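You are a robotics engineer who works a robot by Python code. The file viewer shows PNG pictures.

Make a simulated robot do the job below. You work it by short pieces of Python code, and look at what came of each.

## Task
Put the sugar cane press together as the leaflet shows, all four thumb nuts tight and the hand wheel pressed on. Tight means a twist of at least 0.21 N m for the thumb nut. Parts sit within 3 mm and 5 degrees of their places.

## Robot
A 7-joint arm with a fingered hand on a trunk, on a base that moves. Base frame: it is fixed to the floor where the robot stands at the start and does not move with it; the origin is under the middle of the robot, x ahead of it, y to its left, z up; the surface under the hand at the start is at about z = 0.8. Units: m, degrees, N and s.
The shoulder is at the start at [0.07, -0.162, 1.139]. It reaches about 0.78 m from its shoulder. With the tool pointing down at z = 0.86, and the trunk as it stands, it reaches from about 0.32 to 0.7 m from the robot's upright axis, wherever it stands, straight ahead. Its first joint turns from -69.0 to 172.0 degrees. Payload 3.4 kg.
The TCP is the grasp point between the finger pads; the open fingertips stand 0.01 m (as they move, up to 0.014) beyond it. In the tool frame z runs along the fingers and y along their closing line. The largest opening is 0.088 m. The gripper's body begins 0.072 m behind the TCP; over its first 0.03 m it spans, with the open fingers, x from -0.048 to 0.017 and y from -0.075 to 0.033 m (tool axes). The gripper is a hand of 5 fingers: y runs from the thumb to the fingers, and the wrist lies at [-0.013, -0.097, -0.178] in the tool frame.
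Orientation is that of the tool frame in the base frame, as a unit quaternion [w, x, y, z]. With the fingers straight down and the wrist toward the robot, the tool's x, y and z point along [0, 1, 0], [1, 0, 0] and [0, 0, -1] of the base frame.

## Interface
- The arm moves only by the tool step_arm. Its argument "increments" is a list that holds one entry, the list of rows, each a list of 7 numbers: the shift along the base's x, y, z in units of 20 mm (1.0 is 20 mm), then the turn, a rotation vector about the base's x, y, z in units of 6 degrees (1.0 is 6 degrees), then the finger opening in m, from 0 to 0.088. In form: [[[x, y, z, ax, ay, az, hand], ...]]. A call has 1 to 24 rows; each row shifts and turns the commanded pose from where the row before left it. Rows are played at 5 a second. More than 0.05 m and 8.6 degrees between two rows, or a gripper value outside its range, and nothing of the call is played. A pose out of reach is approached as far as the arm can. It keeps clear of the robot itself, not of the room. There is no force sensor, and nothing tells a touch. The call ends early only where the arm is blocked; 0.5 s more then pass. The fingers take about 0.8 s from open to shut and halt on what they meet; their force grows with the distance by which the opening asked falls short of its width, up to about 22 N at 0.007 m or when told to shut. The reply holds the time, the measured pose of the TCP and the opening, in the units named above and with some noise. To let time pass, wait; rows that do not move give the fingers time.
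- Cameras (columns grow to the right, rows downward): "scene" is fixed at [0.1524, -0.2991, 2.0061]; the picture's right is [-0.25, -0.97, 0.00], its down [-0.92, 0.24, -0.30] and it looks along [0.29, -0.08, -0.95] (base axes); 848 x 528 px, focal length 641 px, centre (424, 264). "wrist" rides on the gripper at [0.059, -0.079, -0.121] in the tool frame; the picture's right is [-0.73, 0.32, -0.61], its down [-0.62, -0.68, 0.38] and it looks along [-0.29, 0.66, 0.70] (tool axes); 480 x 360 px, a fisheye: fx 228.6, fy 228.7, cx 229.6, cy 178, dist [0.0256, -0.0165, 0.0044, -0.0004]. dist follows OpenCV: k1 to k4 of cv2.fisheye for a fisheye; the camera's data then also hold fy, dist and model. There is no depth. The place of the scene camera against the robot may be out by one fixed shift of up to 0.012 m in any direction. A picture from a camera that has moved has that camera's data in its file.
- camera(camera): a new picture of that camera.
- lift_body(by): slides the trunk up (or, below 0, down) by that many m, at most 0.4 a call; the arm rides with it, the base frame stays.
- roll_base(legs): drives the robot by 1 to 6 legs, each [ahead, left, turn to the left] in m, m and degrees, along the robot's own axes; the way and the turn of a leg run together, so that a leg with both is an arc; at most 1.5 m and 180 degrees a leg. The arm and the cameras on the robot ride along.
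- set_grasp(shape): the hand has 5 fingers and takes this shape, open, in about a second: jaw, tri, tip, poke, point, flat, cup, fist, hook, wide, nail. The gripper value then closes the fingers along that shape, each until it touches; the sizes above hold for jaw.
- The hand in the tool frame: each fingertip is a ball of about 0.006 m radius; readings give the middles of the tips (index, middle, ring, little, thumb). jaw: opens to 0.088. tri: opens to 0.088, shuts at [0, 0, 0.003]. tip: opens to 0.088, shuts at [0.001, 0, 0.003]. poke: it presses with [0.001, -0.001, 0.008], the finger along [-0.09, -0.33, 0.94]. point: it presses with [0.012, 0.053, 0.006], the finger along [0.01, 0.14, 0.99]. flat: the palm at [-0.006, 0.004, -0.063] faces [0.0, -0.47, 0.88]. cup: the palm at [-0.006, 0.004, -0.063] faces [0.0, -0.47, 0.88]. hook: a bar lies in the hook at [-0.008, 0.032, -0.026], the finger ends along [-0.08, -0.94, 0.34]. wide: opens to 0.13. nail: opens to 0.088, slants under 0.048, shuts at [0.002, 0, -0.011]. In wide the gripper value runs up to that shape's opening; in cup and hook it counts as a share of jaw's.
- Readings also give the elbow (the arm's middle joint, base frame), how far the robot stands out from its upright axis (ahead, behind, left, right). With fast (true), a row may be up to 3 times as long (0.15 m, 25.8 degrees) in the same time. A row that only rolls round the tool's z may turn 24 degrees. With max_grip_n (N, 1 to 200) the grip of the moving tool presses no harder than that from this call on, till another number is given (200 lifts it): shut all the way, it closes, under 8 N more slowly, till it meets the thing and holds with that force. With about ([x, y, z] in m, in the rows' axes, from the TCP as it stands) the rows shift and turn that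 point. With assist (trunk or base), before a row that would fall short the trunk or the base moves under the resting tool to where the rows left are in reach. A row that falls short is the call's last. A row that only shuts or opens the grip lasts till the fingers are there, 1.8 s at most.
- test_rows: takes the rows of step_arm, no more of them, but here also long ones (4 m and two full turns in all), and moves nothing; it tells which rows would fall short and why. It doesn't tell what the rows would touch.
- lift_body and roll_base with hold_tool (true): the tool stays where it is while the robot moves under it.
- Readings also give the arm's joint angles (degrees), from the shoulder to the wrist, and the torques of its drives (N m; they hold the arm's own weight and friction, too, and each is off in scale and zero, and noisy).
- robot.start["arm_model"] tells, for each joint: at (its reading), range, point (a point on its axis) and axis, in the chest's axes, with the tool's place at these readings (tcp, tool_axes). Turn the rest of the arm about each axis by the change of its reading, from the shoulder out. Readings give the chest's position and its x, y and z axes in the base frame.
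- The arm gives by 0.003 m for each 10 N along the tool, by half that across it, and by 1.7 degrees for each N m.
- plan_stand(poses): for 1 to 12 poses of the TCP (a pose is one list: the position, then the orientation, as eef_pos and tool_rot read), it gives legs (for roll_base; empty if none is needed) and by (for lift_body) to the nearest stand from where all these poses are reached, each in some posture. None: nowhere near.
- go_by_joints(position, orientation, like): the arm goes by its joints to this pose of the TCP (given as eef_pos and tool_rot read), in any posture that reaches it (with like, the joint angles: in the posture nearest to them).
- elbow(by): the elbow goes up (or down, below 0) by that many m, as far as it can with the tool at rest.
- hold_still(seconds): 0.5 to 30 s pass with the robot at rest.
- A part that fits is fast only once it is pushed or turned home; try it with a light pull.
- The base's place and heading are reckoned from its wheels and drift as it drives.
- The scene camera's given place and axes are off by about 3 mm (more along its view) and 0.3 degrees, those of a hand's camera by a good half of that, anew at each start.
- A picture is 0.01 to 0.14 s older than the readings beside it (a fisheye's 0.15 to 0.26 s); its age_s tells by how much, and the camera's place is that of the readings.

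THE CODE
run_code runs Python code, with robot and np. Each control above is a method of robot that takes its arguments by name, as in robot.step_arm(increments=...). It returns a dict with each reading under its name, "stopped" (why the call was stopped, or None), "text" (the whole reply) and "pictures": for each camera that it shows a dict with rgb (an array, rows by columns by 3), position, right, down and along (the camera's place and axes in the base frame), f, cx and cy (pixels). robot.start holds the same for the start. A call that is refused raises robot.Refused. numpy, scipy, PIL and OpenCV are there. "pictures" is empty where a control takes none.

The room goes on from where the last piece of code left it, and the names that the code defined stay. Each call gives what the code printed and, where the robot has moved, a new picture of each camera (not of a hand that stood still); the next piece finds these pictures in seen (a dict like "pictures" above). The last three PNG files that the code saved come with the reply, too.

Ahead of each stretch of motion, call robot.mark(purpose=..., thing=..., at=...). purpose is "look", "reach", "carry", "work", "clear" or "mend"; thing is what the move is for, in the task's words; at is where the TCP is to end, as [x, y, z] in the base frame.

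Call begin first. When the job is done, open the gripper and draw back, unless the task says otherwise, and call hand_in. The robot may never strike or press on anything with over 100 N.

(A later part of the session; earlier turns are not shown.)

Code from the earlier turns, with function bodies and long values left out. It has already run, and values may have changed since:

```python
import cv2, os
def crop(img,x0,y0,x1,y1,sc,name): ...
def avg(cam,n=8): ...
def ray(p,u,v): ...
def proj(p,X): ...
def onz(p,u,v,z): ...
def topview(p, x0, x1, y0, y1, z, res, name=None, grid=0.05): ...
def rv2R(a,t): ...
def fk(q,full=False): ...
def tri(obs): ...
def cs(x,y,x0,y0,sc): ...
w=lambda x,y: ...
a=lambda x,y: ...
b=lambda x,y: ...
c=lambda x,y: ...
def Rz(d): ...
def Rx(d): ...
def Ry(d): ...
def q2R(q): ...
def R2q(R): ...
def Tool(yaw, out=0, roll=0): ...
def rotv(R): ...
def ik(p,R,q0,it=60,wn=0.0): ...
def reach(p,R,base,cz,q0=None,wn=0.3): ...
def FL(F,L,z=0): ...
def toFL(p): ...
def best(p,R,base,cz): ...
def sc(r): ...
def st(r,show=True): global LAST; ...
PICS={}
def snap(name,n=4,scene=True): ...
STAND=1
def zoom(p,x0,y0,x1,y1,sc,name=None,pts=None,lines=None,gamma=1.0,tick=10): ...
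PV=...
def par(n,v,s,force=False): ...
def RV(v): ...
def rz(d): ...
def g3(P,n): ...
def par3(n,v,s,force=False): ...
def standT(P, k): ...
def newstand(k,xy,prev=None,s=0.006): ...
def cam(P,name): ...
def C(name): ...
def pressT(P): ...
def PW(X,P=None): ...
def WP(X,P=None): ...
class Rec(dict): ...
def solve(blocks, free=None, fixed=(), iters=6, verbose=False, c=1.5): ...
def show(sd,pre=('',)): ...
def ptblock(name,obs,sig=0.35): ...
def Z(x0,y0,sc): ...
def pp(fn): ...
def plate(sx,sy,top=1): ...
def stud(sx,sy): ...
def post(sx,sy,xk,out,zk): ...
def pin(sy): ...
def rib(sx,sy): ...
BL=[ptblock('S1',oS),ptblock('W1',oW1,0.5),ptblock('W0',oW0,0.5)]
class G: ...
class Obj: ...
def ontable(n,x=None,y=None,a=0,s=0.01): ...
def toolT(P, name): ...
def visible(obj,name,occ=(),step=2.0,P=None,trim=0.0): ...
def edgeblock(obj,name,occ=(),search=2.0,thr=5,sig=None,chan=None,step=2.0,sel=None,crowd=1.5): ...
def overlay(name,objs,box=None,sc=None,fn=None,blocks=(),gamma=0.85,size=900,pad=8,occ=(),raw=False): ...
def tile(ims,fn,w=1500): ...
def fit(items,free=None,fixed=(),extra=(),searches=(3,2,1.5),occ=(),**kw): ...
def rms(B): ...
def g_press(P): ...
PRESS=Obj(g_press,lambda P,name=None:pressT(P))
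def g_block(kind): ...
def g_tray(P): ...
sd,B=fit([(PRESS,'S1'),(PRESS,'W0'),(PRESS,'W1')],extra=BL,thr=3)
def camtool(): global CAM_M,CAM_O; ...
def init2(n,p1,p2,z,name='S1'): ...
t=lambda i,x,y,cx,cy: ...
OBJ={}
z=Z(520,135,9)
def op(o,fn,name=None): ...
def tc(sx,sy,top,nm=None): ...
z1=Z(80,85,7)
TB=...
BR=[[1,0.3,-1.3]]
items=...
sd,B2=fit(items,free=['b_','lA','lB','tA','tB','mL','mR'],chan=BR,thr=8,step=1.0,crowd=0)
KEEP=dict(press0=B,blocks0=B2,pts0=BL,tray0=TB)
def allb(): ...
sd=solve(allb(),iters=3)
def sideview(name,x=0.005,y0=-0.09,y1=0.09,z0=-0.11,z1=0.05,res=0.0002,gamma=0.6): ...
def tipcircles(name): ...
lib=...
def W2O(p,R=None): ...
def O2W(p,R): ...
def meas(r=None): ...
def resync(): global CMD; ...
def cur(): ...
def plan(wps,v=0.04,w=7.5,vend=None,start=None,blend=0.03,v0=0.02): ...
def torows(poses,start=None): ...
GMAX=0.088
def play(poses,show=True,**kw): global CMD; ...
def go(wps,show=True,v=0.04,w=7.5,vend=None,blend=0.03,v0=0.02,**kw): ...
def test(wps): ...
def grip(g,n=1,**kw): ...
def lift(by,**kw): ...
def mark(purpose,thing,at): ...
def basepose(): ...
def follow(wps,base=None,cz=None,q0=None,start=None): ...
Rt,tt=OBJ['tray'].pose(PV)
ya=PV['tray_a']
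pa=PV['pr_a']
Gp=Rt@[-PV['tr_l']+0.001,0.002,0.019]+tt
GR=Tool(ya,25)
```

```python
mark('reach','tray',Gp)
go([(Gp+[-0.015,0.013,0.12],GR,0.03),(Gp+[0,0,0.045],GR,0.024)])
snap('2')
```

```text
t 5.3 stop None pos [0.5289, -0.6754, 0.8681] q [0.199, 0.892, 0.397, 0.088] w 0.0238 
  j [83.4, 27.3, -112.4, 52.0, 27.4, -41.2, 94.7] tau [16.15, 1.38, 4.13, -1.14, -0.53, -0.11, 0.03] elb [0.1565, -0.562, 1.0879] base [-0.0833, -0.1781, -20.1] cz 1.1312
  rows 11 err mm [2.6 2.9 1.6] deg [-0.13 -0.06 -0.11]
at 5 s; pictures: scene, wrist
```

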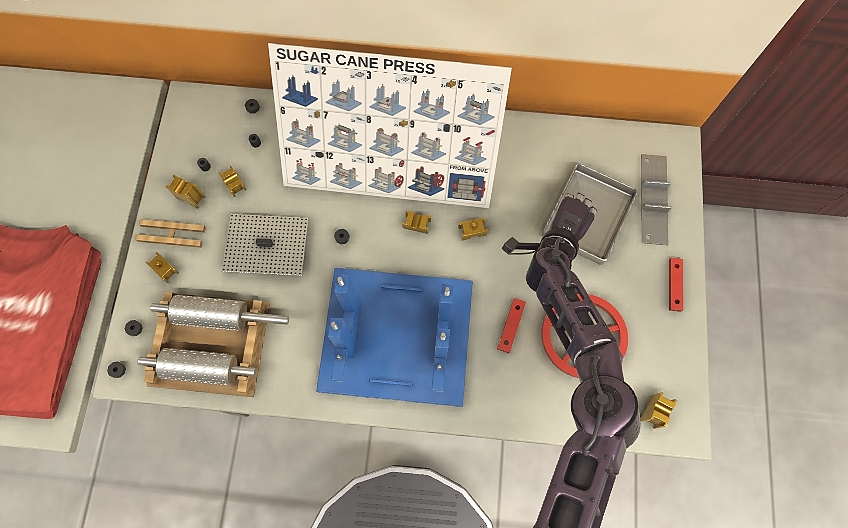

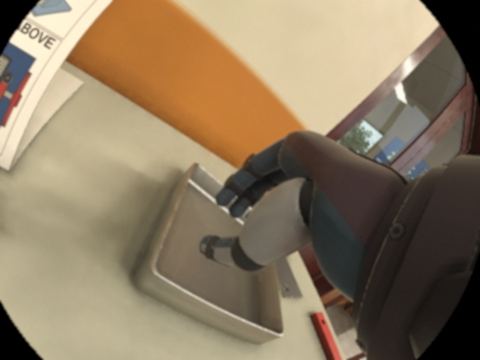

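```python
print(LAST['text'])
d=np.abs(S2['rgb'].astype(float)-S1['rgb']).max(2)
tile([zoom(S2,520,135,680,275,5.5),zoom(W2,120,140,320,355,3.6,gamma=0.8)],'a.png',1700)
print(np.abs(seen['scene']['rgb'].astype(float)-S2['rgb'])[135:275,520:680].mean())
```

```text
time_s: 5.3
eef_pos: [0.5289, -0.6754, 0.8681]
tool_rot: [0.199, 0.892, 0.397, 0.088]
gripper_width: 0.0238
shape: jaw
fingertips: [[0.0052, 0.0178, 0.0037], [-0.0085, 0.016, 0.002], [-0.0234, 0.0181, 0.0005], [-0.036, 0.0206, -0.0099], [-0.0006, -0.0194, 0.0024]]
joint angles: [83.4, 27.3, -112.4, 52.0, 27.4, -41.2, 94.7]
joint torques: [16.15, 1.38, 4.13, -1.14, -0.53, -0.11, 0.03]
elbow: [0.1565, -0.562, 1.0879]
joints allow a turn about the tool's z of: [40.0, -40.0]
trunk travel left (down, up): [-0.625, 0.315]
robot x, y, heading: [-0.0833, -0.1781, -20.1]
stands out: [0.775, 0.261, 0.261, 0.353]
chest position: [-0.0812, -0.1803, 1.1312]
chest axes: [[0.9408, -0.3388, -0.0013], [0.3388, 0.9408, 0.0016], [0.0007, -0.002, 1.0]]
0.7350595238095238
at 5 s; pictures: a.png
```

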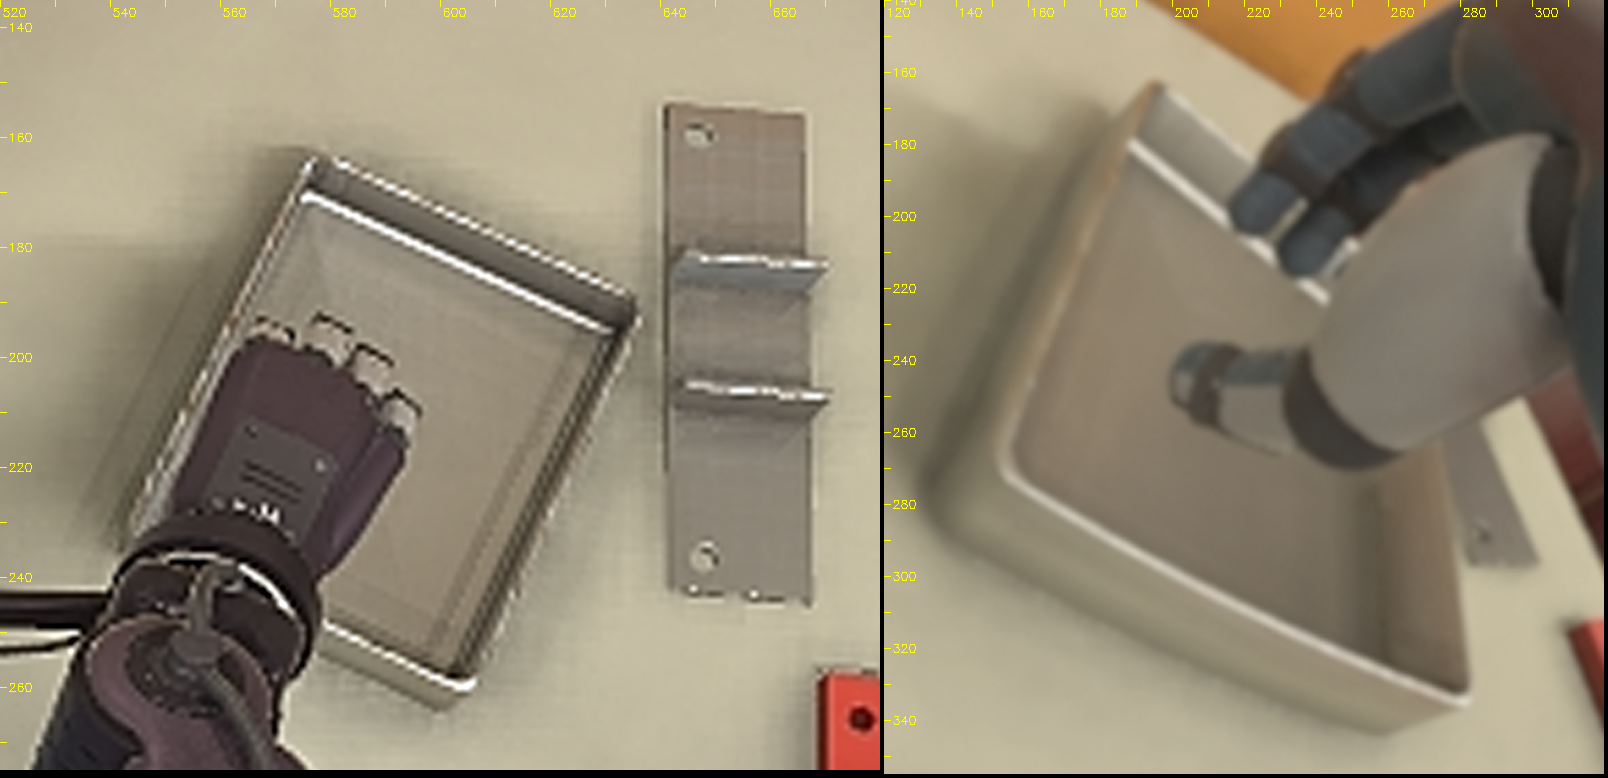

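```python
camtool()
OBJ['tray0']=OBJ['tray']
z=Z(520,135,5.5); zw=lambda x,y:(120+(x-884)/3.6,140+y/3.6)
par('tray1_x',0.545,0.02,True); par('tray1_y',-0.735,0.02,True); par('tray1_a',-42,5,True)
OBJ['tray']=Obj(g_tray,ontable('tray1'))
TB2=[ptblock('S2',[(tc(1,1,1),z(312,150)),(tc(1,-1,1),z(643,305)),(tc(-1,-1,1),z(472,693))],0.7),
    ptblock('W2',[(tc(-1,1,1),zw(992,470)),(tc(-1,-1,1),zw(1470,707)),(tc(1,1,1),zw(1155,80))],1.5)]
sd=solve(TB2,free=['tray1']); show(sd)
# hand masks
def polymask(name,polys):
    m=np.zeros(PICS[name]['rgb'].shape[:2],np.uint8)
    for p in polys: cv2.fillPoly(m,[np.array(p,np.int32)],1)
    PICS[name]['mask']=m>0
PALM=[(272,140),(290,127),(318,128),(352,146),(410,176),(428,160),(480,150),(480,360),(352,360),(350,305),(322,275),(306,245),(262,275),(228,268),(226,236),(240,215),(272,180)]
def handmask(name):
    c=C(name); R,t=toolT(PV,name); m=np.zeros((360,480),np.uint8); cv2.fillPoly(m,[np.array(PALM,np.int32)],1); ft=np.array(PICS[name]['read']['fingertips'])
    def chain(pts,rs):
        for a,b,ra,rb in zip(pts[:-1],pts[1:],rs[:-1],rs[1:]):
            for s in np.linspace(0,1,8):
                X=R@(np.array(a)+(np.array(b)-np.array(a))*s)+t; u=proj(c,X); r=(ra+(rb-ra)*s)/np.linalg.norm(X-c['position'])*240+2
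                cv2.circle(m,(int(round(u[0])),int(round(u[1]))),int(round(r)),1,-1)
    for f in ft[:4]:
        k=np.array([f[0],0.035,-0.055]); chain([f,(f+k)/2+[0,0.009,0.004],k],[0.0065,0.009,0.012])
    f=ft[4]; k=np.array([0.003,-0.028,-0.045]); chain([f,(f+k)/2+[0,-0.004,0.003],k],[0.0065,0.009,0.014])
    PICS[name]['mask']=m>0
for n in('W0','W1','W2'): handmask(n)
polymask('S2',[[(520,275),(520,238),(541,232),(562,190),(582,188),(600,208),(582,245),(575,275)]])
def g_tray(P):
    a,b,h=P['tr_l'],P['tr_w'],P['tr_h']; g=G(); c=0.009; t=P['tr_t']
    for s in(1,-1):
        g.box(s*a,s*(a-t),-b,b,0,h,''); g.box(-a,a,s*b,s*(b-t),0,h,'')
        for z,d in((0,0),(h,0),(h,t)):
            g.seg((s*(a-d),-b+c,z),(s*(a-d),b-c,z)); g.seg((-a+c,s*(b-d),z),(a-c,s*(b-d),z))
    g.box(-a,a,-b,b,0,t,'')
    return g
par('tr_t',0.002,0.001)
OBJ['tray'].geom=g_tray; OBJ['tray0'].geom=g_tray
it=[(OBJ['tray'],'W2'),(OBJ['tray'],'S2'),(OBJ['tray0'],'S1'),(OBJ['tray0'],'W1')]
KEEP['tray1']=TB2
sd,B=fit(it,extra=allb(),thr=3,crowd=0,searches=(2,1.5)); show(sd,('tr','tab','sc','wc','st','pr')); rms(B)
tile([overlay('W2',[OBJ['tray']],blocks=B,size=800),overlay('S2',[OBJ['tray']],blocks=B,size=700)],'a.png')
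```

```text
tray1_a=-41.89(0.33)  tray1_x=535.9(0.6)  tray1_y=-740.9(0.7)
pr_a=-20.23(0.13)  pr_x=396.5(1.4)  pr_y=-307.9(1.5)  sc_rx=0.19(0.06)  sc_ry=-0.11(0.05)  sc_rz=0.01(0.12)  sc_tx=1.5(2.2)  sc_ty=2.3(1.8)  sc_tz=-1.2(2.6)  st1a=0.34(0.07)  st1x=-2.6(1.0)  st1y=-2.7(1.6)  tab=799.5(2.0)  tr_h=28.7(0.6)  tr_l=82.8(0.3)  tr_t=1.0(0.2)  tr_w=66.1(0.3)  tray1_a=-42.05(0.24)  tray1_x=536.1(1.2)  tray1_y=-739.0(1.9)  tray_a=-41.67(0.24)  tray_x=587.4(1.2)  tray_y=-732.1(1.9)  wc_rx=0.20(0.08)  wc_ry=-0.14(0.06)  wc_rz=0.08(0.09)  wc_tx=-2.6(1.2)  wc_ty=-0.3(1.7)  wc_tz=1.6(1.4)
W2:366/1.10 S2:177/0.37 S1:259/0.31 W1:144/0.72
at 5 s; pictures: a.png
```

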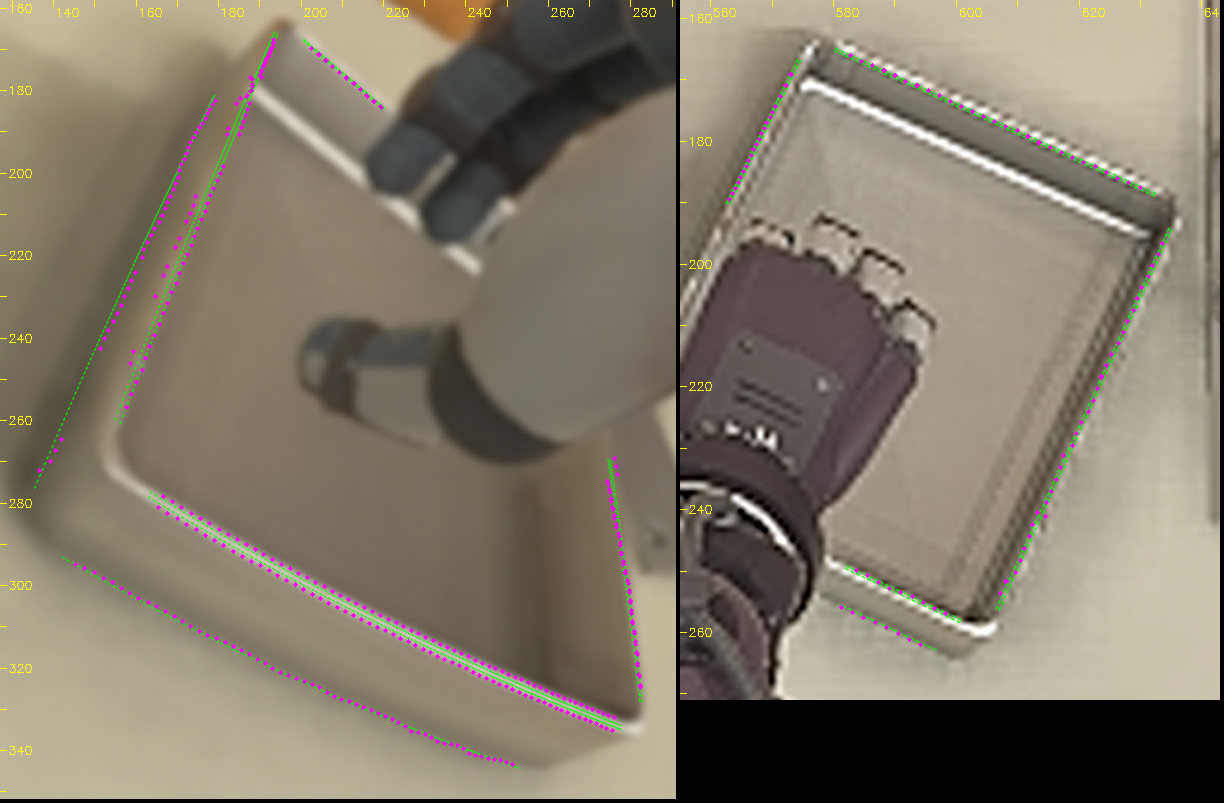

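```python
src=open('lib3.py').read()
src=src.replace("sel=None,crowd=1.5):","sel=None,crowd=1.5,ridge=0):").replace("        pk=np.zeros_like(g,bool)","        if ridge: g=-ridge*gaussian_filter1d(pr.mean(-1),3.5,axis=1,order=2)*32\n        pk=np.zeros_like(g,bool)")
src=src[:src.index('def g_tray(P):')]+'''
def g_tray(P,part='r'):
    a,b,h=P['tr_l'],P['tr_w'],P['tr_h']; g=G(); c=0.009; t=0.002
    for s in(1,-1):
        g.box(s*a,s*(a-t),-b,b,0,h,''); g.box(-a,a,s*b,s*(b-t),0,h,'')
        for z,d in [(0,0)]*('b' in part)+[(h,t/2)]*('r' in part):
            g.seg((s*(a-d),-b+c,z),(s*(a-d),b-c,z)); g.seg((-a+c,s*(b-d),z),(a-c,s*(b-d),z))
    g.box(-a,a,-b,b,0,t,'')
    return g
'''
open('lib3.py','w').write(src); exec(src)
def trayitems(pose,names):
    return [(Obj(lambda P:g_tray(P,'r'),pose),n,dict(ridge=1,thr=5)) for n in names]+[(Obj(lambda P:g_tray(P,'b'),pose),n,dict(thr=3)) for n in names]
sd=solve(allb(),iters=3)
it=trayitems(OBJ['tray'].pose,['W2','S2'])+trayitems(OBJ['tray0'].pose,['S1','W1'])
for k in('tray','tray0'): OBJ[k].geom=lambda P:g_tray(P,'rb')
sd,B=fit(it,extra=allb(),crowd=0,searches=(2,1.5)); show(sd,('tr','tab','sc','wc','st','pr')); rms(B)
tile([overlay('W2',[OBJ['tray']],blocks=B,size=700),overlay('S2',[OBJ['tray']],blocks=B,size=600)],'a.png')
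print(toolT(PV,'W2')[1],O2W(*meas())[0],camtool())
```

```text
pr_a=-20.13(0.13)  pr_x=396.8(1.4)  pr_y=-308.2(1.5)  sc_rx=0.18(0.06)  sc_ry=-0.08(0.05)  sc_rz=0.13(0.12)  sc_tx=2.9(2.2)  sc_ty=1.7(1.8)  sc_tz=-3.4(2.8)  st1a=0.24(0.08)  st1x=-0.5(1.1)  st1y=-0.7(1.7)  tab=803.5(2.0)  tr_h=26.8(0.6)  tr_l=84.4(0.3)  tr_w=66.8(0.3)  tray1_a=-42.06(0.27)  tray1_x=536.6(1.3)  tray1_y=-738.7(2.0)  tray_a=-41.71(0.27)  tray_x=587.7(1.3)  tray_y=-731.7(2.1)  wc_rx=0.14(0.08)  wc_ry=-0.06(0.06)  wc_rz=0.14(0.09)  wc_tx=-0.9(1.3)  wc_ty=-0.1(1.7)  wc_tz=0.9(1.4)
W2:126/0.29 S2:83/0.14 W2:93/0.61 S2:18/0.13 S1:120/0.13 W1:46/0.85 S1:27/0.27 W1:22/0.83
[ 0.5306 -0.6744  0.8673] [ 0.5304 -0.6736  0.8681] (array([ 0.0594, -0.0778, -0.1211]), array([0.0002, 0.0004, 0.0008]))
at 5 s; pictures: a.png
```

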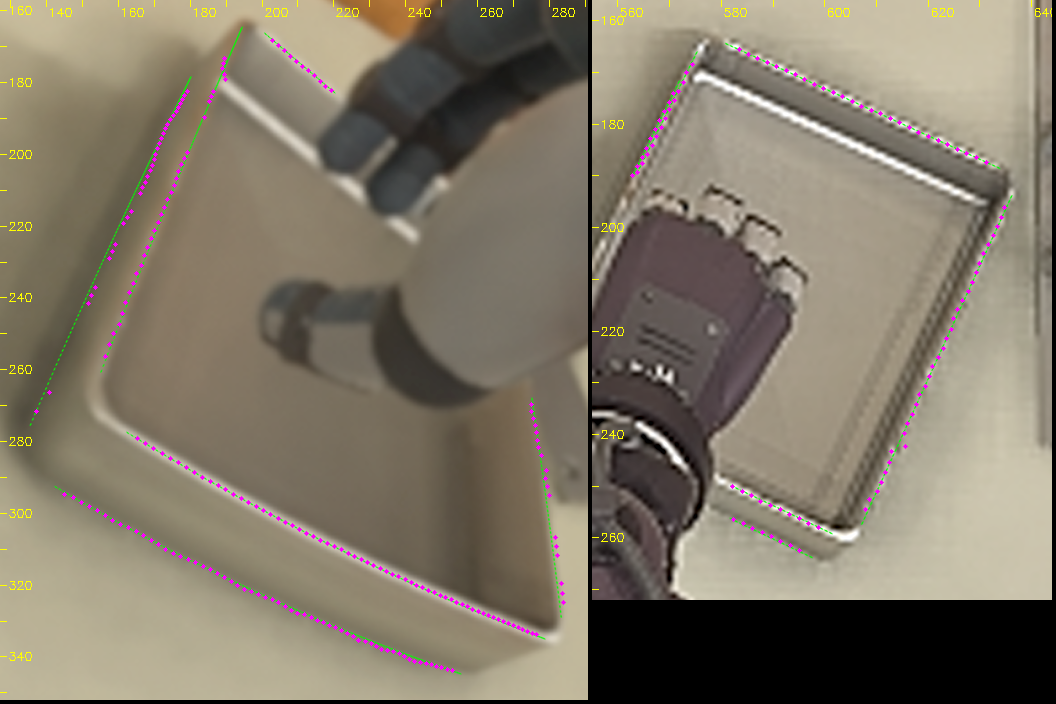

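```python
KEEP['tray2']=[f for f in B if f.name[0]=='S' or f.obj.geom(PV).segs[0][0][2]>0.01]
resync()
Rt,tt=OBJ['tray'].pose(PV); ya=PV['tray1_a']
Gp=Rt@[-PV['tr_l']+0.001,0.002,0]+tt; Gp[2]=0.820; GR=Tool(ya,25)
mark('reach','tray',Gp)
go([(Gp+[0,0,0.038],GR,0.019),(Gp,GR,0.019)],v=0.025,blend=0.012)
snap('3'); handmask('W3')
overlay('W3',[OBJ['tray']],box=(100,130,330,358),fn='a.png');
```

```text
t 6.8 stop None pos [0.4721, -0.6856, 0.8221] q [0.199, 0.892, 0.397, 0.088] w 0.0194 
  j [77.1, 36.5, -110.6, 65.0, 13.1, -45.2, 105.7] tau [14.46, 1.96, 4.65, -0.71, -0.54, -0.2, 0.02] elb [0.1184, -0.5924, 1.07] base [-0.0833, -0.1781, -20.1] cz 1.1395
  rows 5 err mm [-2.4 -2.7  2.1] deg [-0.13 -0.06  0.26]
at 7 s; pictures: scene, wrist, a.png
```

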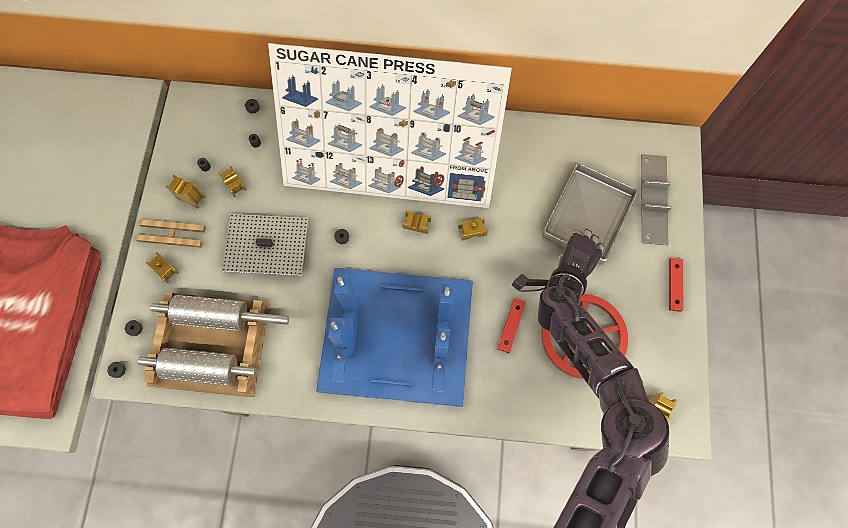

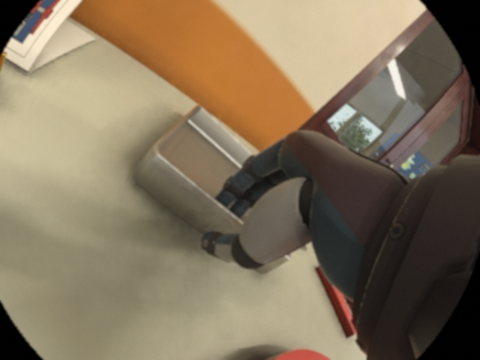

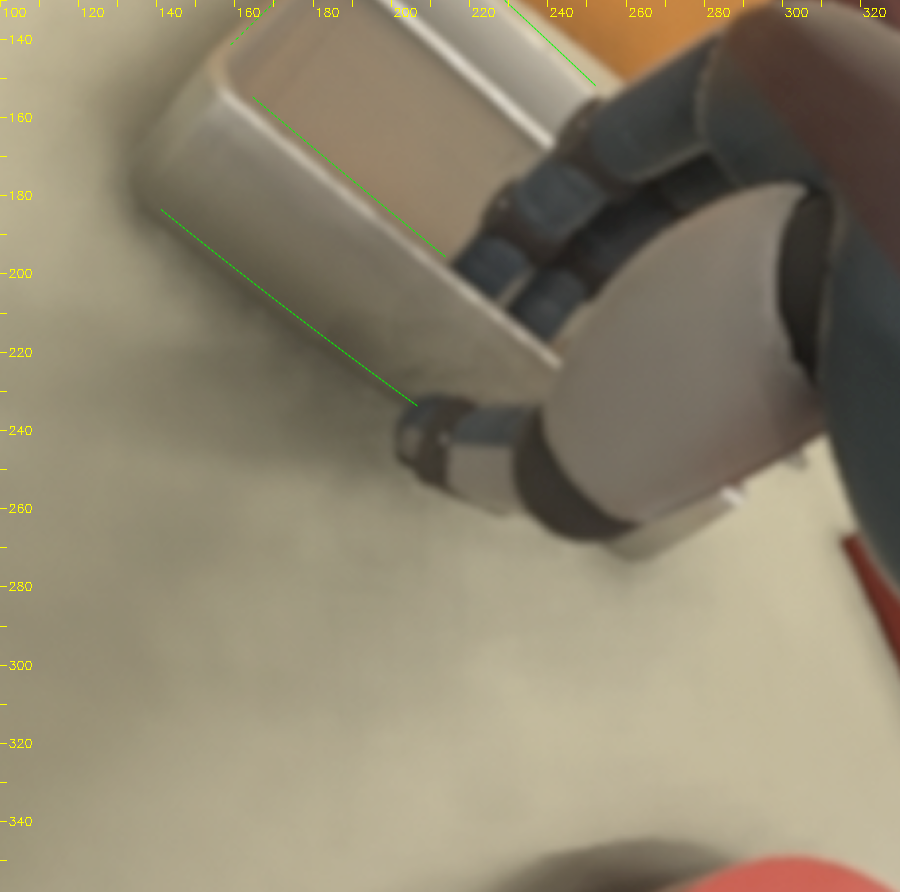

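```python
print(np.abs(S3['rgb'].astype(float)-S2['rgb'])[158:200,565:642].mean(), np.abs(S1['rgb'].astype(float)-S2['rgb'])[150:250,640:672].mean())
polymask('S3',[[(520,300),(545,262),(560,240),(570,228),(590,226),(608,243),(590,280),(580,300)]])
it=trayitems(OBJ['tray'].pose,['W2','S2','W3','S3'])+trayitems(OBJ['tray0'].pose,['S1'])
del KEEP['tray2']
sd,B=fit(it,extra=allb(),crowd=0,searches=(4,2,1.5)); show(sd,('tr','tab','sc','wc','st','pr')); rms(B)
tile([overlay('W3',[OBJ['tray']],blocks=B,size=700),overlay('S3',[OBJ['tray']],blocks=B,size=600)],'a.png')
R,t=toolT(PV,'W3'); print(t,O2W(*meas())[0],camtool()); print(np.array(LAST['fingertips'])@R.T+t); print(Gp)
```

```text
3.5084518655947226 1.6242708333333333
pr_a=-20.32(0.12)  pr_x=394.6(1.3)  pr_y=-308.7(1.5)  sc_rx=0.19(0.06)  sc_ry=-0.16(0.05)  sc_rz=-0.04(0.11)  sc_tx=-1.5(2.0)  sc_ty=2.4(1.8)  sc_tz=4.2(2.3)  st1a=0.21(0.08)  st1x=-3.6(0.9)  st1y=-3.6(1.5)  tab=797.8(1.7)  tr_h=27.5(0.5)  tr_l=85.4(0.3)  tr_w=67.4(0.2)  tray1_a=-42.22(0.22)  tray1_x=534.5(1.2)  tray1_y=-744.4(1.7)  tray_a=-41.91(0.27)  tray_x=586.3(1.2)  tray_y=-737.5(1.7)  wc_rx=0.30(0.07)  wc_ry=-0.10(0.06)  wc_rz=0.01(0.09)  wc_tx=-2.4(1.2)  wc_ty=0.2(1.6)  wc_tz=0.4(1.4)
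W2:116/0.39 S2:83/0.14 W3:67/0.43 S3:100/0.11 W2:104/0.83 S2:18/0.17 W3:19/1.24 S3:38/0.15 S1:120/0.21 S1:27/0.25
[ 0.47   -0.685   0.8191] [ 0.4703 -0.6872  0.8221] (array([ 0.0597, -0.0784, -0.1206]), array([0.0007, 0.0011, 0.001 ]))
[[ 0.4847 -0.6912  0.8231]
 [ 0.4753 -0.702   0.8232]
 [ 0.4653 -0.7117  0.8262]
 [ 0.4556 -0.7197  0.8363]
 [ 0.4594 -0.6757  0.8098]]
[ 0.476  -0.6813  0.82  ]
at 7 s; pictures: a.png
```

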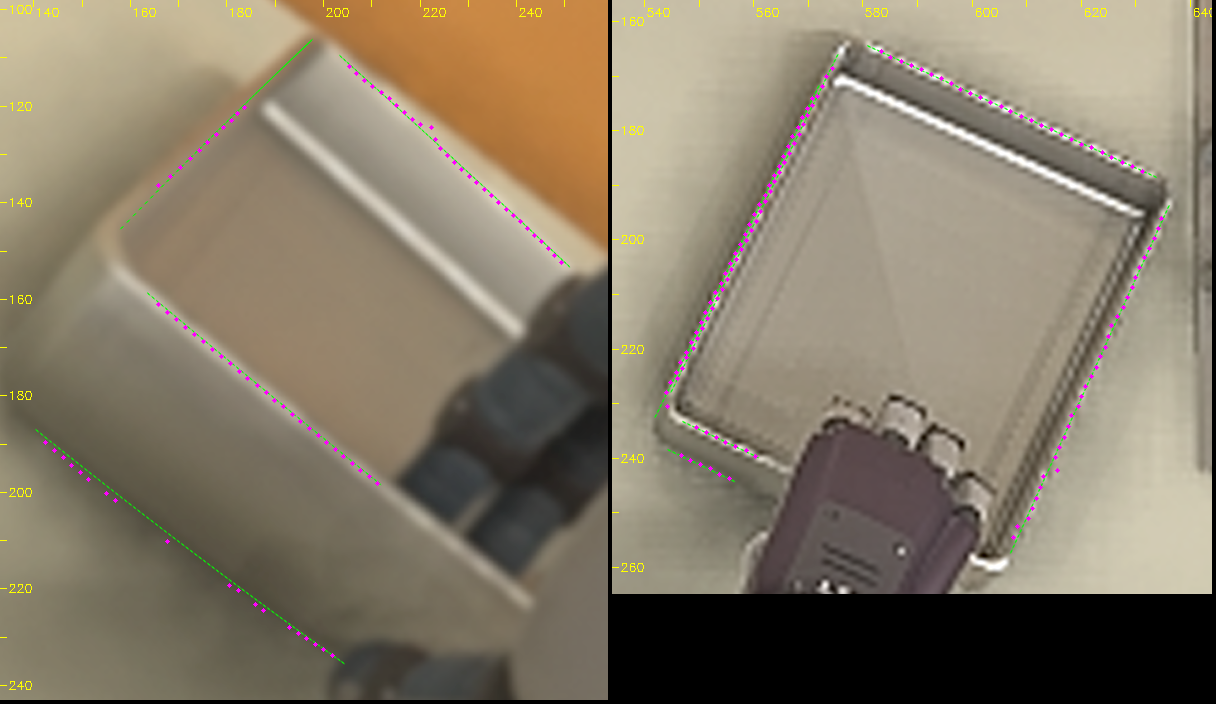

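```python
p=LAST['pictures']['wrist']; print(p['position'],p['along'],p['age_s']); print(W3['position'],W3['along']); print(seen['wrist']['position'])
R=q2R(LAST['tool_rot']); print((p['position']-LAST['eef_pos'])@R)
import glob,json
for f in sorted(glob.glob('pics/*wrist.json'))[-22:]:
    j=json.load(open(f)); print(f,j['position'],j.get('age_s'))
print(j)
for n in('W0','W1','W2','W3'):
    r=PICS[n]['read']; pp_,RR=fk(np.radians(r['joint angles'])); A=np.array(r['chest axes']); print(n,A@pp_+r['chest position']-np.array(r['eef_pos']))
```

```text
Traceback (most recent call last):
  File "code22", line 2, in <module>
    p=LAST['pictures']['wrist']; print(p['position'],p['along'],p['age_s']); print(W3['position'],W3['along']); print(seen['wrist']['position'])
      ~~~~~~~~~~~~~~~~^^^^^^^^^
KeyError: 'wrist'
at 7 s; pictures: none, as the robot has not moved
```

```python
import glob,json
print(W3['position'],W3['along']); print(seen['wrist']['position'])
prev=None
for f in sorted(glob.glob('pics/*wrist.json')):
    j=json.load(open(f))
    if j['position']!=prev: print(f,j['position'],j['along'],j.get('age_s'))
    prev=j['position']
for n in('W0','W1','W2','W3'):
    r=PICS[n]['read']; pp_,RR=fk(np.radians(r['joint angles'])); A=np.array(r['chest axes']); R=q2R(r['tool_rot']); p=PICS[n]
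    print(n,A@pp_+r['chest position']-np.array(r['eef_pos']),(p['position']-np.array(r['eef_pos']))@R, np.degrees(rotv((np.array([p['right'],p['down'],p['along']])@R)@CAM_M.T)))
r=robot.test_rows(increments=[[[0,0,0,0,0,0,0.019]]]); print(r['text']); R,t=meas(); print(np.array(LAST['fingertips'])@t.T+R)
```

```text
[ 0.4213 -0.5578  0.8959] [ 0.4656 -0.8119 -0.3521]
[ 0.4213 -0.5578  0.8959]
pics/000_wrist.json [0.429, -0.1486, 1.2398] [0.6574, -0.2884, -0.6961] 0.199
pics/029_wrist.json [0.2713, -0.4643, 1.2402] [0.52, -0.4926, -0.6977] 0.173
pics/049_wrist.json [0.4786, -0.5505, 0.9439] [0.4659, -0.8123, -0.3508] 0.185
pics/059_wrist.json [0.4213, -0.5578, 0.8959] [0.4656, -0.8119, -0.3521] 0.171
W0 [0.0002 0.0019 0.0018] [ 0.0596 -0.0782 -0.1219] [-0.1067 -0.0092  0.0214]
W1 [0.1385 0.3444 0.0017] [ 0.0595 -0.0779 -0.1213] [-0.0382 -0.0128 -0.0789]
W2 [0.1753 0.5034 0.0027] [ 0.059  -0.0773 -0.1201] [ 0.0454 -0.0175  0.0205]
W3 [0.195  0.4713 0.0014] [ 0.0608 -0.0803 -0.1192] [0.0994 0.0395 0.037 ]
every row is in reach
fingertips at the last pose, as now bent (base frame): [[0.487, -0.691, 0.822], [0.478, -0.701, 0.822], [0.468, -0.711, 0.826], [0.457, -0.719, 0.835], [0.463, -0.675, 0.81]]
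[[ 0.4867 -0.6918  0.8261]
 [ 0.4774 -0.7026  0.8263]
 [ 0.4673 -0.7123  0.8293]
 [ 0.4575 -0.7202  0.8393]
 [ 0.4616 -0.6763  0.8127]]
at 7 s; pictures: scene, wrist
```

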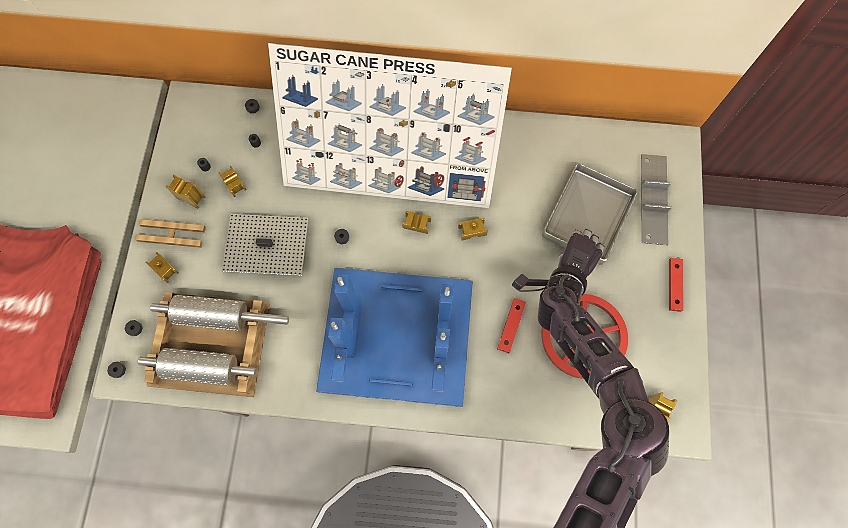

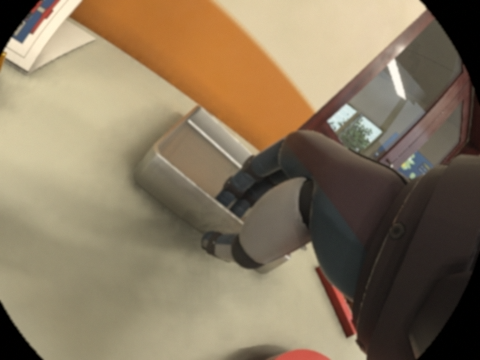

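```python
CAM_O=np.array([0.0593,-0.0786,-0.1213])
def camtool(): return CAM_O
def campose():
    p=robot.camera(camera='wrist')['pictures']['wrist']; M=np.array([p['right'],p['down'],p['along']],float); U,_,Vt=np.linalg.svd(M); R=(U@Vt).T@CAM_M
    return np.array(p['position'])-R@CAM_O,R
def resync(rot=False):
    p,R=campose(); print('resync mm',((p-CMD[0])*1e3).round(1),'deg',np.degrees(rotv(R@CMD[1].T)).round(2)); CMD[0]=p
    if rot: CMD[1]=R
resync()
grip(0.0)
print(LAST['fingertips'])
p,R=cur()
mark('carry','tray',PW([-0.084,0,0.03]))
go([(p+[0,0,0.045],None,None)],v=0.015)
snap('4'); print(LAST['fingertips']); handmask('W4')
overlay('W4',[OBJ['tray']],box=(100,90,330,320),fn='a.png',size=700);
```

```text
resync mm [-2.  -1.  -0.7] deg [-0.07  0.04  0.23]
t 8.4 stop None pos [0.4722, -0.6854, 0.8225] q [0.197, 0.892, 0.398, 0.086] w 0.0 
  j [77.3, 36.5, -110.8, 65.0, 13.7, -45.1, 105.2] tau [13.91, 1.4, 4.24, -0.61, -0.41, -0.2, 0.05] elb [0.1163, -0.5924, 1.0749] base [-0.0833, -0.1781, -20.1] cz 1.1395
  rows 1 err mm [-0.3 -1.4  3.2] deg [-0.02  0.26  0.34]
[[0.0045, 0.0017, 0.0031], [-0.0109, 0.0029, 0.0029], [-0.0237, 0.0038, -0.0001], [-0.0364, 0.006, -0.0108], [-0.0001, -0.0065, 0.0017]]
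t 9.7 stop None pos [0.4716, -0.6844, 0.8633] q [0.196, 0.892, 0.397, 0.087] w 0.0 
  j [84.0, 39.6, -112.5, 72.0, 19.1, -48.2, 101.4] tau [16.28, 0.56, 6.02, -1.08, -0.87, -0.3, -0.05] elb [0.1071, -0.6071, 1.1018] base [-0.0833, -0.1781, -20.1] cz 1.137
  rows 4 err mm [-0.9 -0.4 -1. ] deg [0.13 0.18 0.27]
[[0.0044, 0.0028, 0.0028], [-0.0111, 0.0019, 0.0029], [-0.0231, 0.0029, 0.0], [-0.0353, 0.0032, -0.0108], [0.0016, -0.0076, 0.0019]]
at 10 s; pictures: scene, wrist, a.png
```

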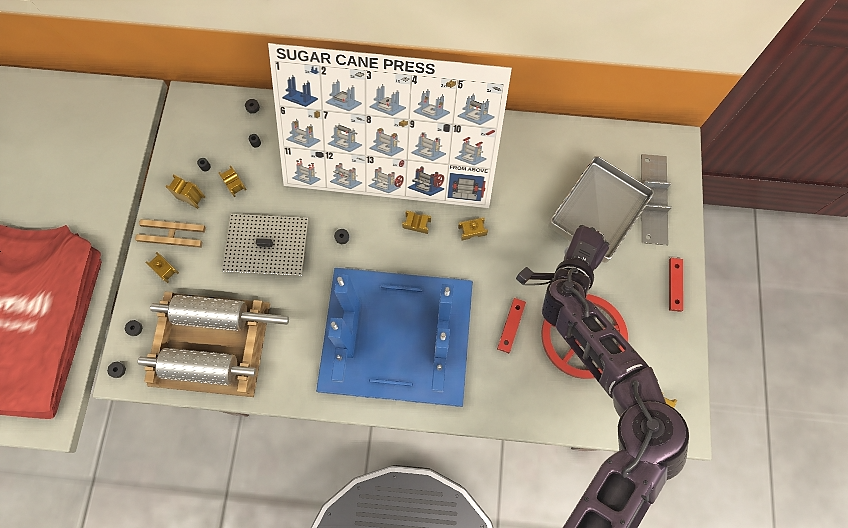

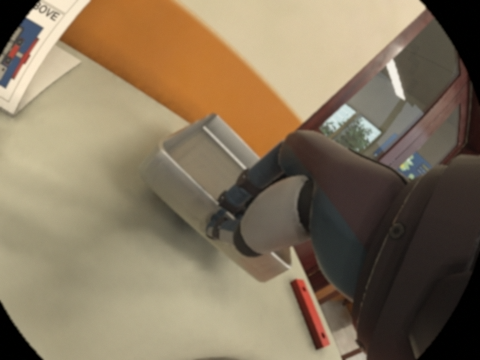

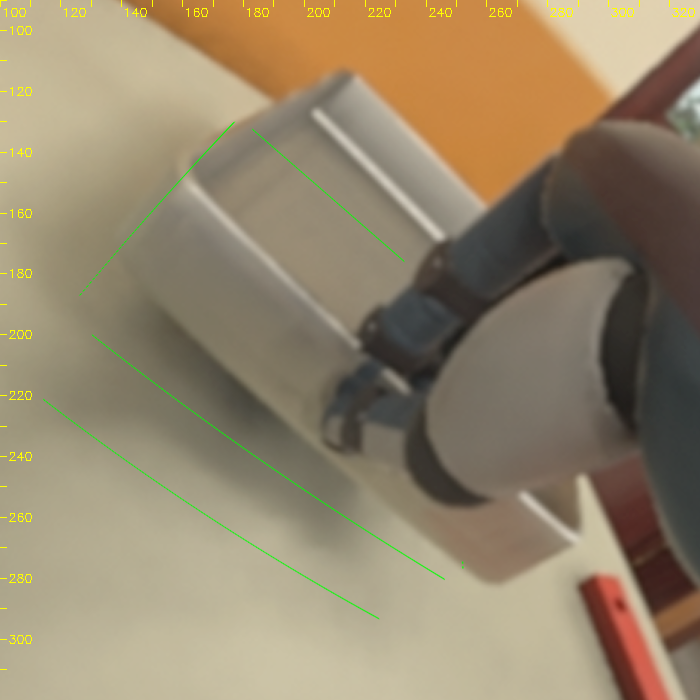

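```python
lib=r'''
HELD=globals().get('HELD',{})
def inhand(n,R,t,st=0.004,sr=6):
    # R,t: the object's pose in the tool frame (first guess)
    HELD[n]=(R.copy(),t.copy()); par3(n+'_t',[0,0,0],st,True); par3(n+'_r',[0,0,0],sr,True)
    def pose(P,name):
        Rt,tt=toolT(P,name); Ro,to=heldT(n,P); return Rt@Ro,Rt@to+tt
    return pose
def heldT(n,P=None):
    P=P or PV; R,t=HELD[n]; return R@RV(np.radians(g3(P,n+'_r'))),t+R@g3(P,n+'_t')
def rel(Rw,tw,name):
    Rt,tt=toolT(PV,name); return Rt.T@Rw,Rt.T@(tw-tt)
def toolfor(n,Rw,tw):
    Ro,to=heldT(n); R=Rw@Ro.T; return tw-R@to,R
def inpress(o,name):
    R,t=o.pose(PV,name); Rp,tp=pressT(PV); return (Rp.T@(t-tp)*1e3).round(1),np.degrees(rotv(Rp.T@R)).round(1)
def drift():
    p,R=campose(); print('cam-cmd',((p-CMD[0])*1e3).round(1),np.degrees(rotv(R@CMD[1].T)).round(2),'read-cam',((meas()[0]-p)*1e3).round(1))
'''
exec(lib); open('lib5.py','w').write(lib)
drift()
Rt,tt=OBJ['tray'].pose(PV); Ro,to=rel(Rt,tt,'W3')
OBJ['trayH']=Obj(lambda P:g_tray(P,'rb'),inhand('trH',Ro,to,0.02,12))
zoom(S4,535,145,665,270,7,'a.png')
zw=Z(100,90,700/230)
def tch(sx,sy,top,nm,o='trayH'): return op(OBJ[o],lambda P:[sx*(P['tr_l']-0.001*top),sy*(P['tr_w']-0.001*top),P['tr_h']*top],nm)
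TB3=[ptblock('S4',[(tch(1,1,1,'S4'),(596.5,155.5)),(tch(1,-1,1,'S4'),(653,190)),(tch(-1,1,1,'S4'),(552,218))],1.5),
    ptblock('W4',[(tch(-1,1,1,'W4'),zw(172,165)),(tch(-1,-1,1,'W4'),zw(587,547)),(tch(1,1,1,'W4'),zw(347,68)),(tch(-1,-1,0,'W4'),zw(493,592))],2)]
sd=solve(TB3,free=['trH'],iters=8); show(sd)
polymask('S4',[[(540,290),(565,245),(575,226),(595,224),(610,245),(590,290)]])
it=trayitems(OBJ['trayH'].pose,['W4','S4'])
sd,B=fit(it,free=['trH'],crowd=0,searches=(4,2,1.5)); show(sd); rms(B); print(inpress(OBJ['trayH'],'W4'))
tile([overlay('W4',[OBJ['trayH']],blocks=B,size=700),overlay('S4',[OBJ['trayH']],blocks=B,size=600)],'a.png')
```

```text
cam-cmd [ 0.3 -0.3 -1.9] [0.09 0.18 0.27] read-cam [-1.2 -0.2  0.9]
trH_rx=0.70(0.99)  trH_ry=-1.53(0.93)  trH_rz=-8.34(0.74)  trH_tx=-0.2(1.6)  trH_ty=-10.3(1.1)  trH_tz=1.3(1.7)
trH_rx=0.40(0.38)  trH_ry=-1.53(0.16)  trH_rz=-7.84(0.42)  trH_tx=-2.7(0.4)  trH_ty=-12.9(0.3)  trH_tz=2.0(0.3)
W4:55/0.10 S4:106/0.18 W4:46/0.28 S4:5/0.46
(array([ 275.5, -371. ,   44.8]), array([  0.2,  -1.4, -29.7]))
at 10 s; pictures: a.png
```

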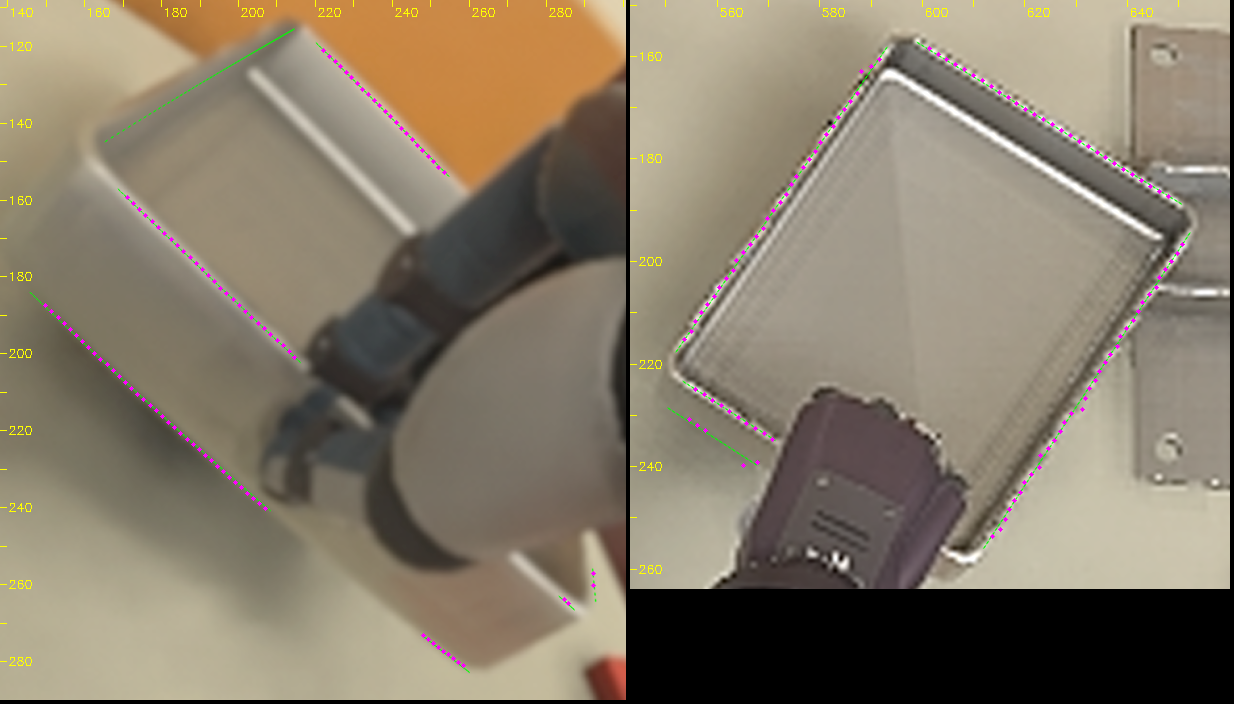

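```python
Rp,tp=pressT(PV)
p1,R1=toolfor('trH',Rp,PW([0,0,0.275])); print(WP(p1))
follow([(cur()[0]+[0,0,0.26],cur()[1],1.40),((cur()[0]+[0,0,0.26]+p1)/2,R1,1.40),(p1,R1,1.40),(p1-[0,0,0.1],R1,1.40),(p1-[0,0,0.26],R1,1.40)])
lift(0.26)
test([(p1,R1),(p1-[0,0,0.26],R1)]);
go([(p1,R1)],v=0.032,w=5)
snap('5'); handmask('W5'); drift()
```

```text
[-0.0846  0.0022  0.2967]
[ 71  40 -89  70  14 -50  87] err 0.0 0.0 margin 31 j 6 elb [ 0.09  -0.604  1.318]
[ 58  48 -83 112   4 -57  80] err 0.0 0.0 margin 24 j 6 elb [ 0.033 -0.621  1.283]
[ -1   0 -43 126 -32 -73  29] err 0.0 0.0 margin 8 j 6 elb [-0.055 -0.342  1.091]
[ -5   5 -43 109 -38 -55  44] err 0.0 0.0 margin 26 j 6 elb [-0.082 -0.36   1.09 ]
[  0   1 -45  66 -71 -33  89] err 0.0 0.0 margin 24 j 2 elb [-0.049 -0.349  1.091]
t 13.3 stop None pos [0.4727, -0.6832, 1.1231] q [0.195, 0.892, 0.397, 0.087] w 0.0 
  j [84.5, 39.3, -113.7, 71.9, 19.2, -48.0, 102.2] tau [15.9, 1.25, 5.53, -1.25, -0.9, -0.34, -0.01] elb [0.1086, -0.6036, 1.3637] base [-0.0833, -0.1781, -20.1] cz 1.398
  cmd-meas mm [ 0.2  0.8 -1.2]
every row is in reach
fingertips at the last pose, as now bent (base frame): [[0.325, -0.271, 0.832], [0.321, -0.285, 0.833], [0.317, -0.299, 0.836], [0.311, -0.31, 0.846], [0.315, -0.274, 0.83]]
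t 19.2 stop None pos [0.32, -0.2759, 1.0927] q [0.16, 0.762, 0.615, 0.126] w 0.0 
  j [1.6, 2.8, -45.5, 126.3, -31.8, -75.2, 32.7] tau [5.88, -3.41, 0.8, 4.69, -0.66, 0.91, 0.02] elb [-0.0427, -0.3597, 1.0893] base [-0.0833, -0.1781, -20.1] cz 1.3989
  rows 15 err mm [ 0.7 -0.8 -1.8] deg [ 0.08 -0.05  0.07]
cam-cmd [ 0.7 -1.6 -1.9] [0.04 0.08 0.13] read-cam [0.  0.8 0.1]
at 19 s; pictures: scene, wrist
```

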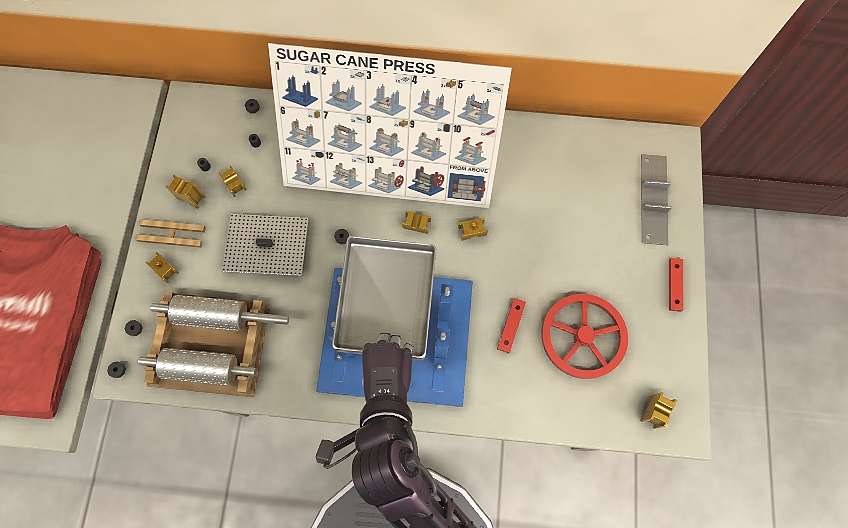

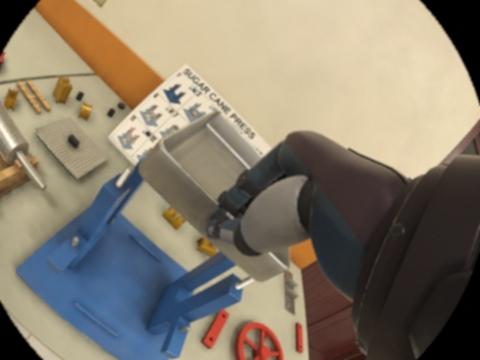

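```python
def jitter(n,s=0.0005,r=0.04): par3(n+'t',[0,0,0],s); par3(n+'r',[0,0,0],r)
for n in PICS:
    if n[0]=='W': jitter(n)
_snap=snap
def snap(name,n=4,scene=True):
    _snap(name,n,scene); jitter('W'+name); handmask('W'+name)
KEEP['pts0']=BL
polymask('S5',[[(355,528),(360,400),(360,340),(380,330),(412,335),(412,420),(470,528)]])
tH=OBJ['trayH']
it=[(PRESS,'W5',dict(thr=3))]
sd,B=fit(it,extra=allb(),occ=[tH],searches=(4,2,1.5)); KEEP['press5']=B; rms(B)
it=trayitems(tH.pose,['W5','S5'])
sd2,B2=fit(it,free=['trH'],crowd=0,searches=(4,2,1.5)); show(sd2); rms(B2)
sd=solve(allb()+B2,iters=3); show(sd,('tr','tab','sc','wc','st','pr','m_','W')); print(inpress(tH,'W5'))
tile([overlay('W5',[PRESS,tH],box=(10,100,300,360),blocks=B+B2,size=950),overlay('S5',[tH],blocks=B2,size=500)],'a.png')
```

```text
W5:592/0.38
trH_rx=1.68(0.46)  trH_ry=-3.51(0.20)  trH_rz=-7.96(0.25)  trH_tx=-3.6(0.3)  trH_ty=-9.1(0.3)  trH_tz=8.2(0.4)
W5:67/0.38 S5:147/0.26 W5:49/0.81 S5:11/0.39
W0rx=-6.4(37.6)  W0ry=-4.3(36.8)  W0rz=-2.8(38.1)  W0tx=-0.0(0.5)  W0ty=-0.0(0.5)  W0tz=0.1(0.4)  W1rx=19.1(36.5)  W1ry=0.4(36.5)  W1rz=17.7(37.6)  W1tx=0.0(0.4)  W1ty=0.1(0.5)  W1tz=-0.1(0.4)  W2rx=-2.7(39.8)  W2ry=-0.8(39.8)  W2rz=1.1(39.9)  W2tx=0.1(0.5)  W2ty=-0.1(0.5)  W2tz=0.1(0.5)  W5rx=-1.9(37.9)  W5ry=1.4(38.0)  W5rz=-13.7(37.1)  W5tx=-0.1(0.5)  W5ty=0.0(0.5)  W5tz=-0.1(0.4)  m_hb=14.5(1.0)  m_hy=9.6(0.1)  m_px=120.2(0.4)  m_py=135.4(0.4)  m_rp=2.5(0.1)  m_rs=3.4(0.1)  m_t0=8.5(0.9)  m_x1=21.0(0.1)  m_x2=51.7(0.2)  m_xb=108.0(0.4)  m_xp=70.7(0.3)  m_xr=90.2(0.4)  m_xs=36.2(0.1)  m_yc=85.2(0.2)  m_yr=39.9(0.4)  m_zb=112.8(0.9)  m_zp=130.0(1.0)  m_zr=16.5(2.0)  m_zs=76.0(1.1)  m_zst=234.0(0.9)  m_zt=206.7(0.9)  pr_a=-20.24(0.13)  pr_x=395.9(1.3)  pr_y=-308.3(1.6)  sc_rx=0.16(0.06)  sc_ry=-0.14(0.05)  sc_rz=0.04(0.11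)  sc_tx=1.1(1.8)  sc_ty=2.7(1.8)  sc_tz=-0.2(2.7)  st1a=0.13(0.08)  st1x=-1.0(1.1)  st1y=-0.4(1.2)  tab=802.3(1.7)  trH_rx=1.45(0.42)  trH_ry=-3.41(0.23)  trH_rz=-7.97(0.27)  trH_tx=-3.5(1.3)  trH_ty=-9.0(1.6)  trH_tz=7.4(1.5)  tr_h=27.0(0.4)  tr_l=84.8(0.3)  tr_w=67.0(0.3)  tray1_a=-42.06(0.39)  tray1_x=535.7(1.6)  tray1_y=-740.2(2.0)  tray_a=-41.83(0.38)  tray_x=587.4(1.7)  tray_y=-734.3(2.1)  wc_rx=0.21(0.08)  wc_ry=-0.08(0.07)  wc_rz=0.06(0.08)  wc_tx=-0.6(1.5)  wc_ty=-0.2(1.4)  wc_tz=-0.0(1.3)
(array([  0.2,   5.1, 273.7]), array([ 1.2, -1.7, -0.2]))
at 19 s; pictures: a.png
```

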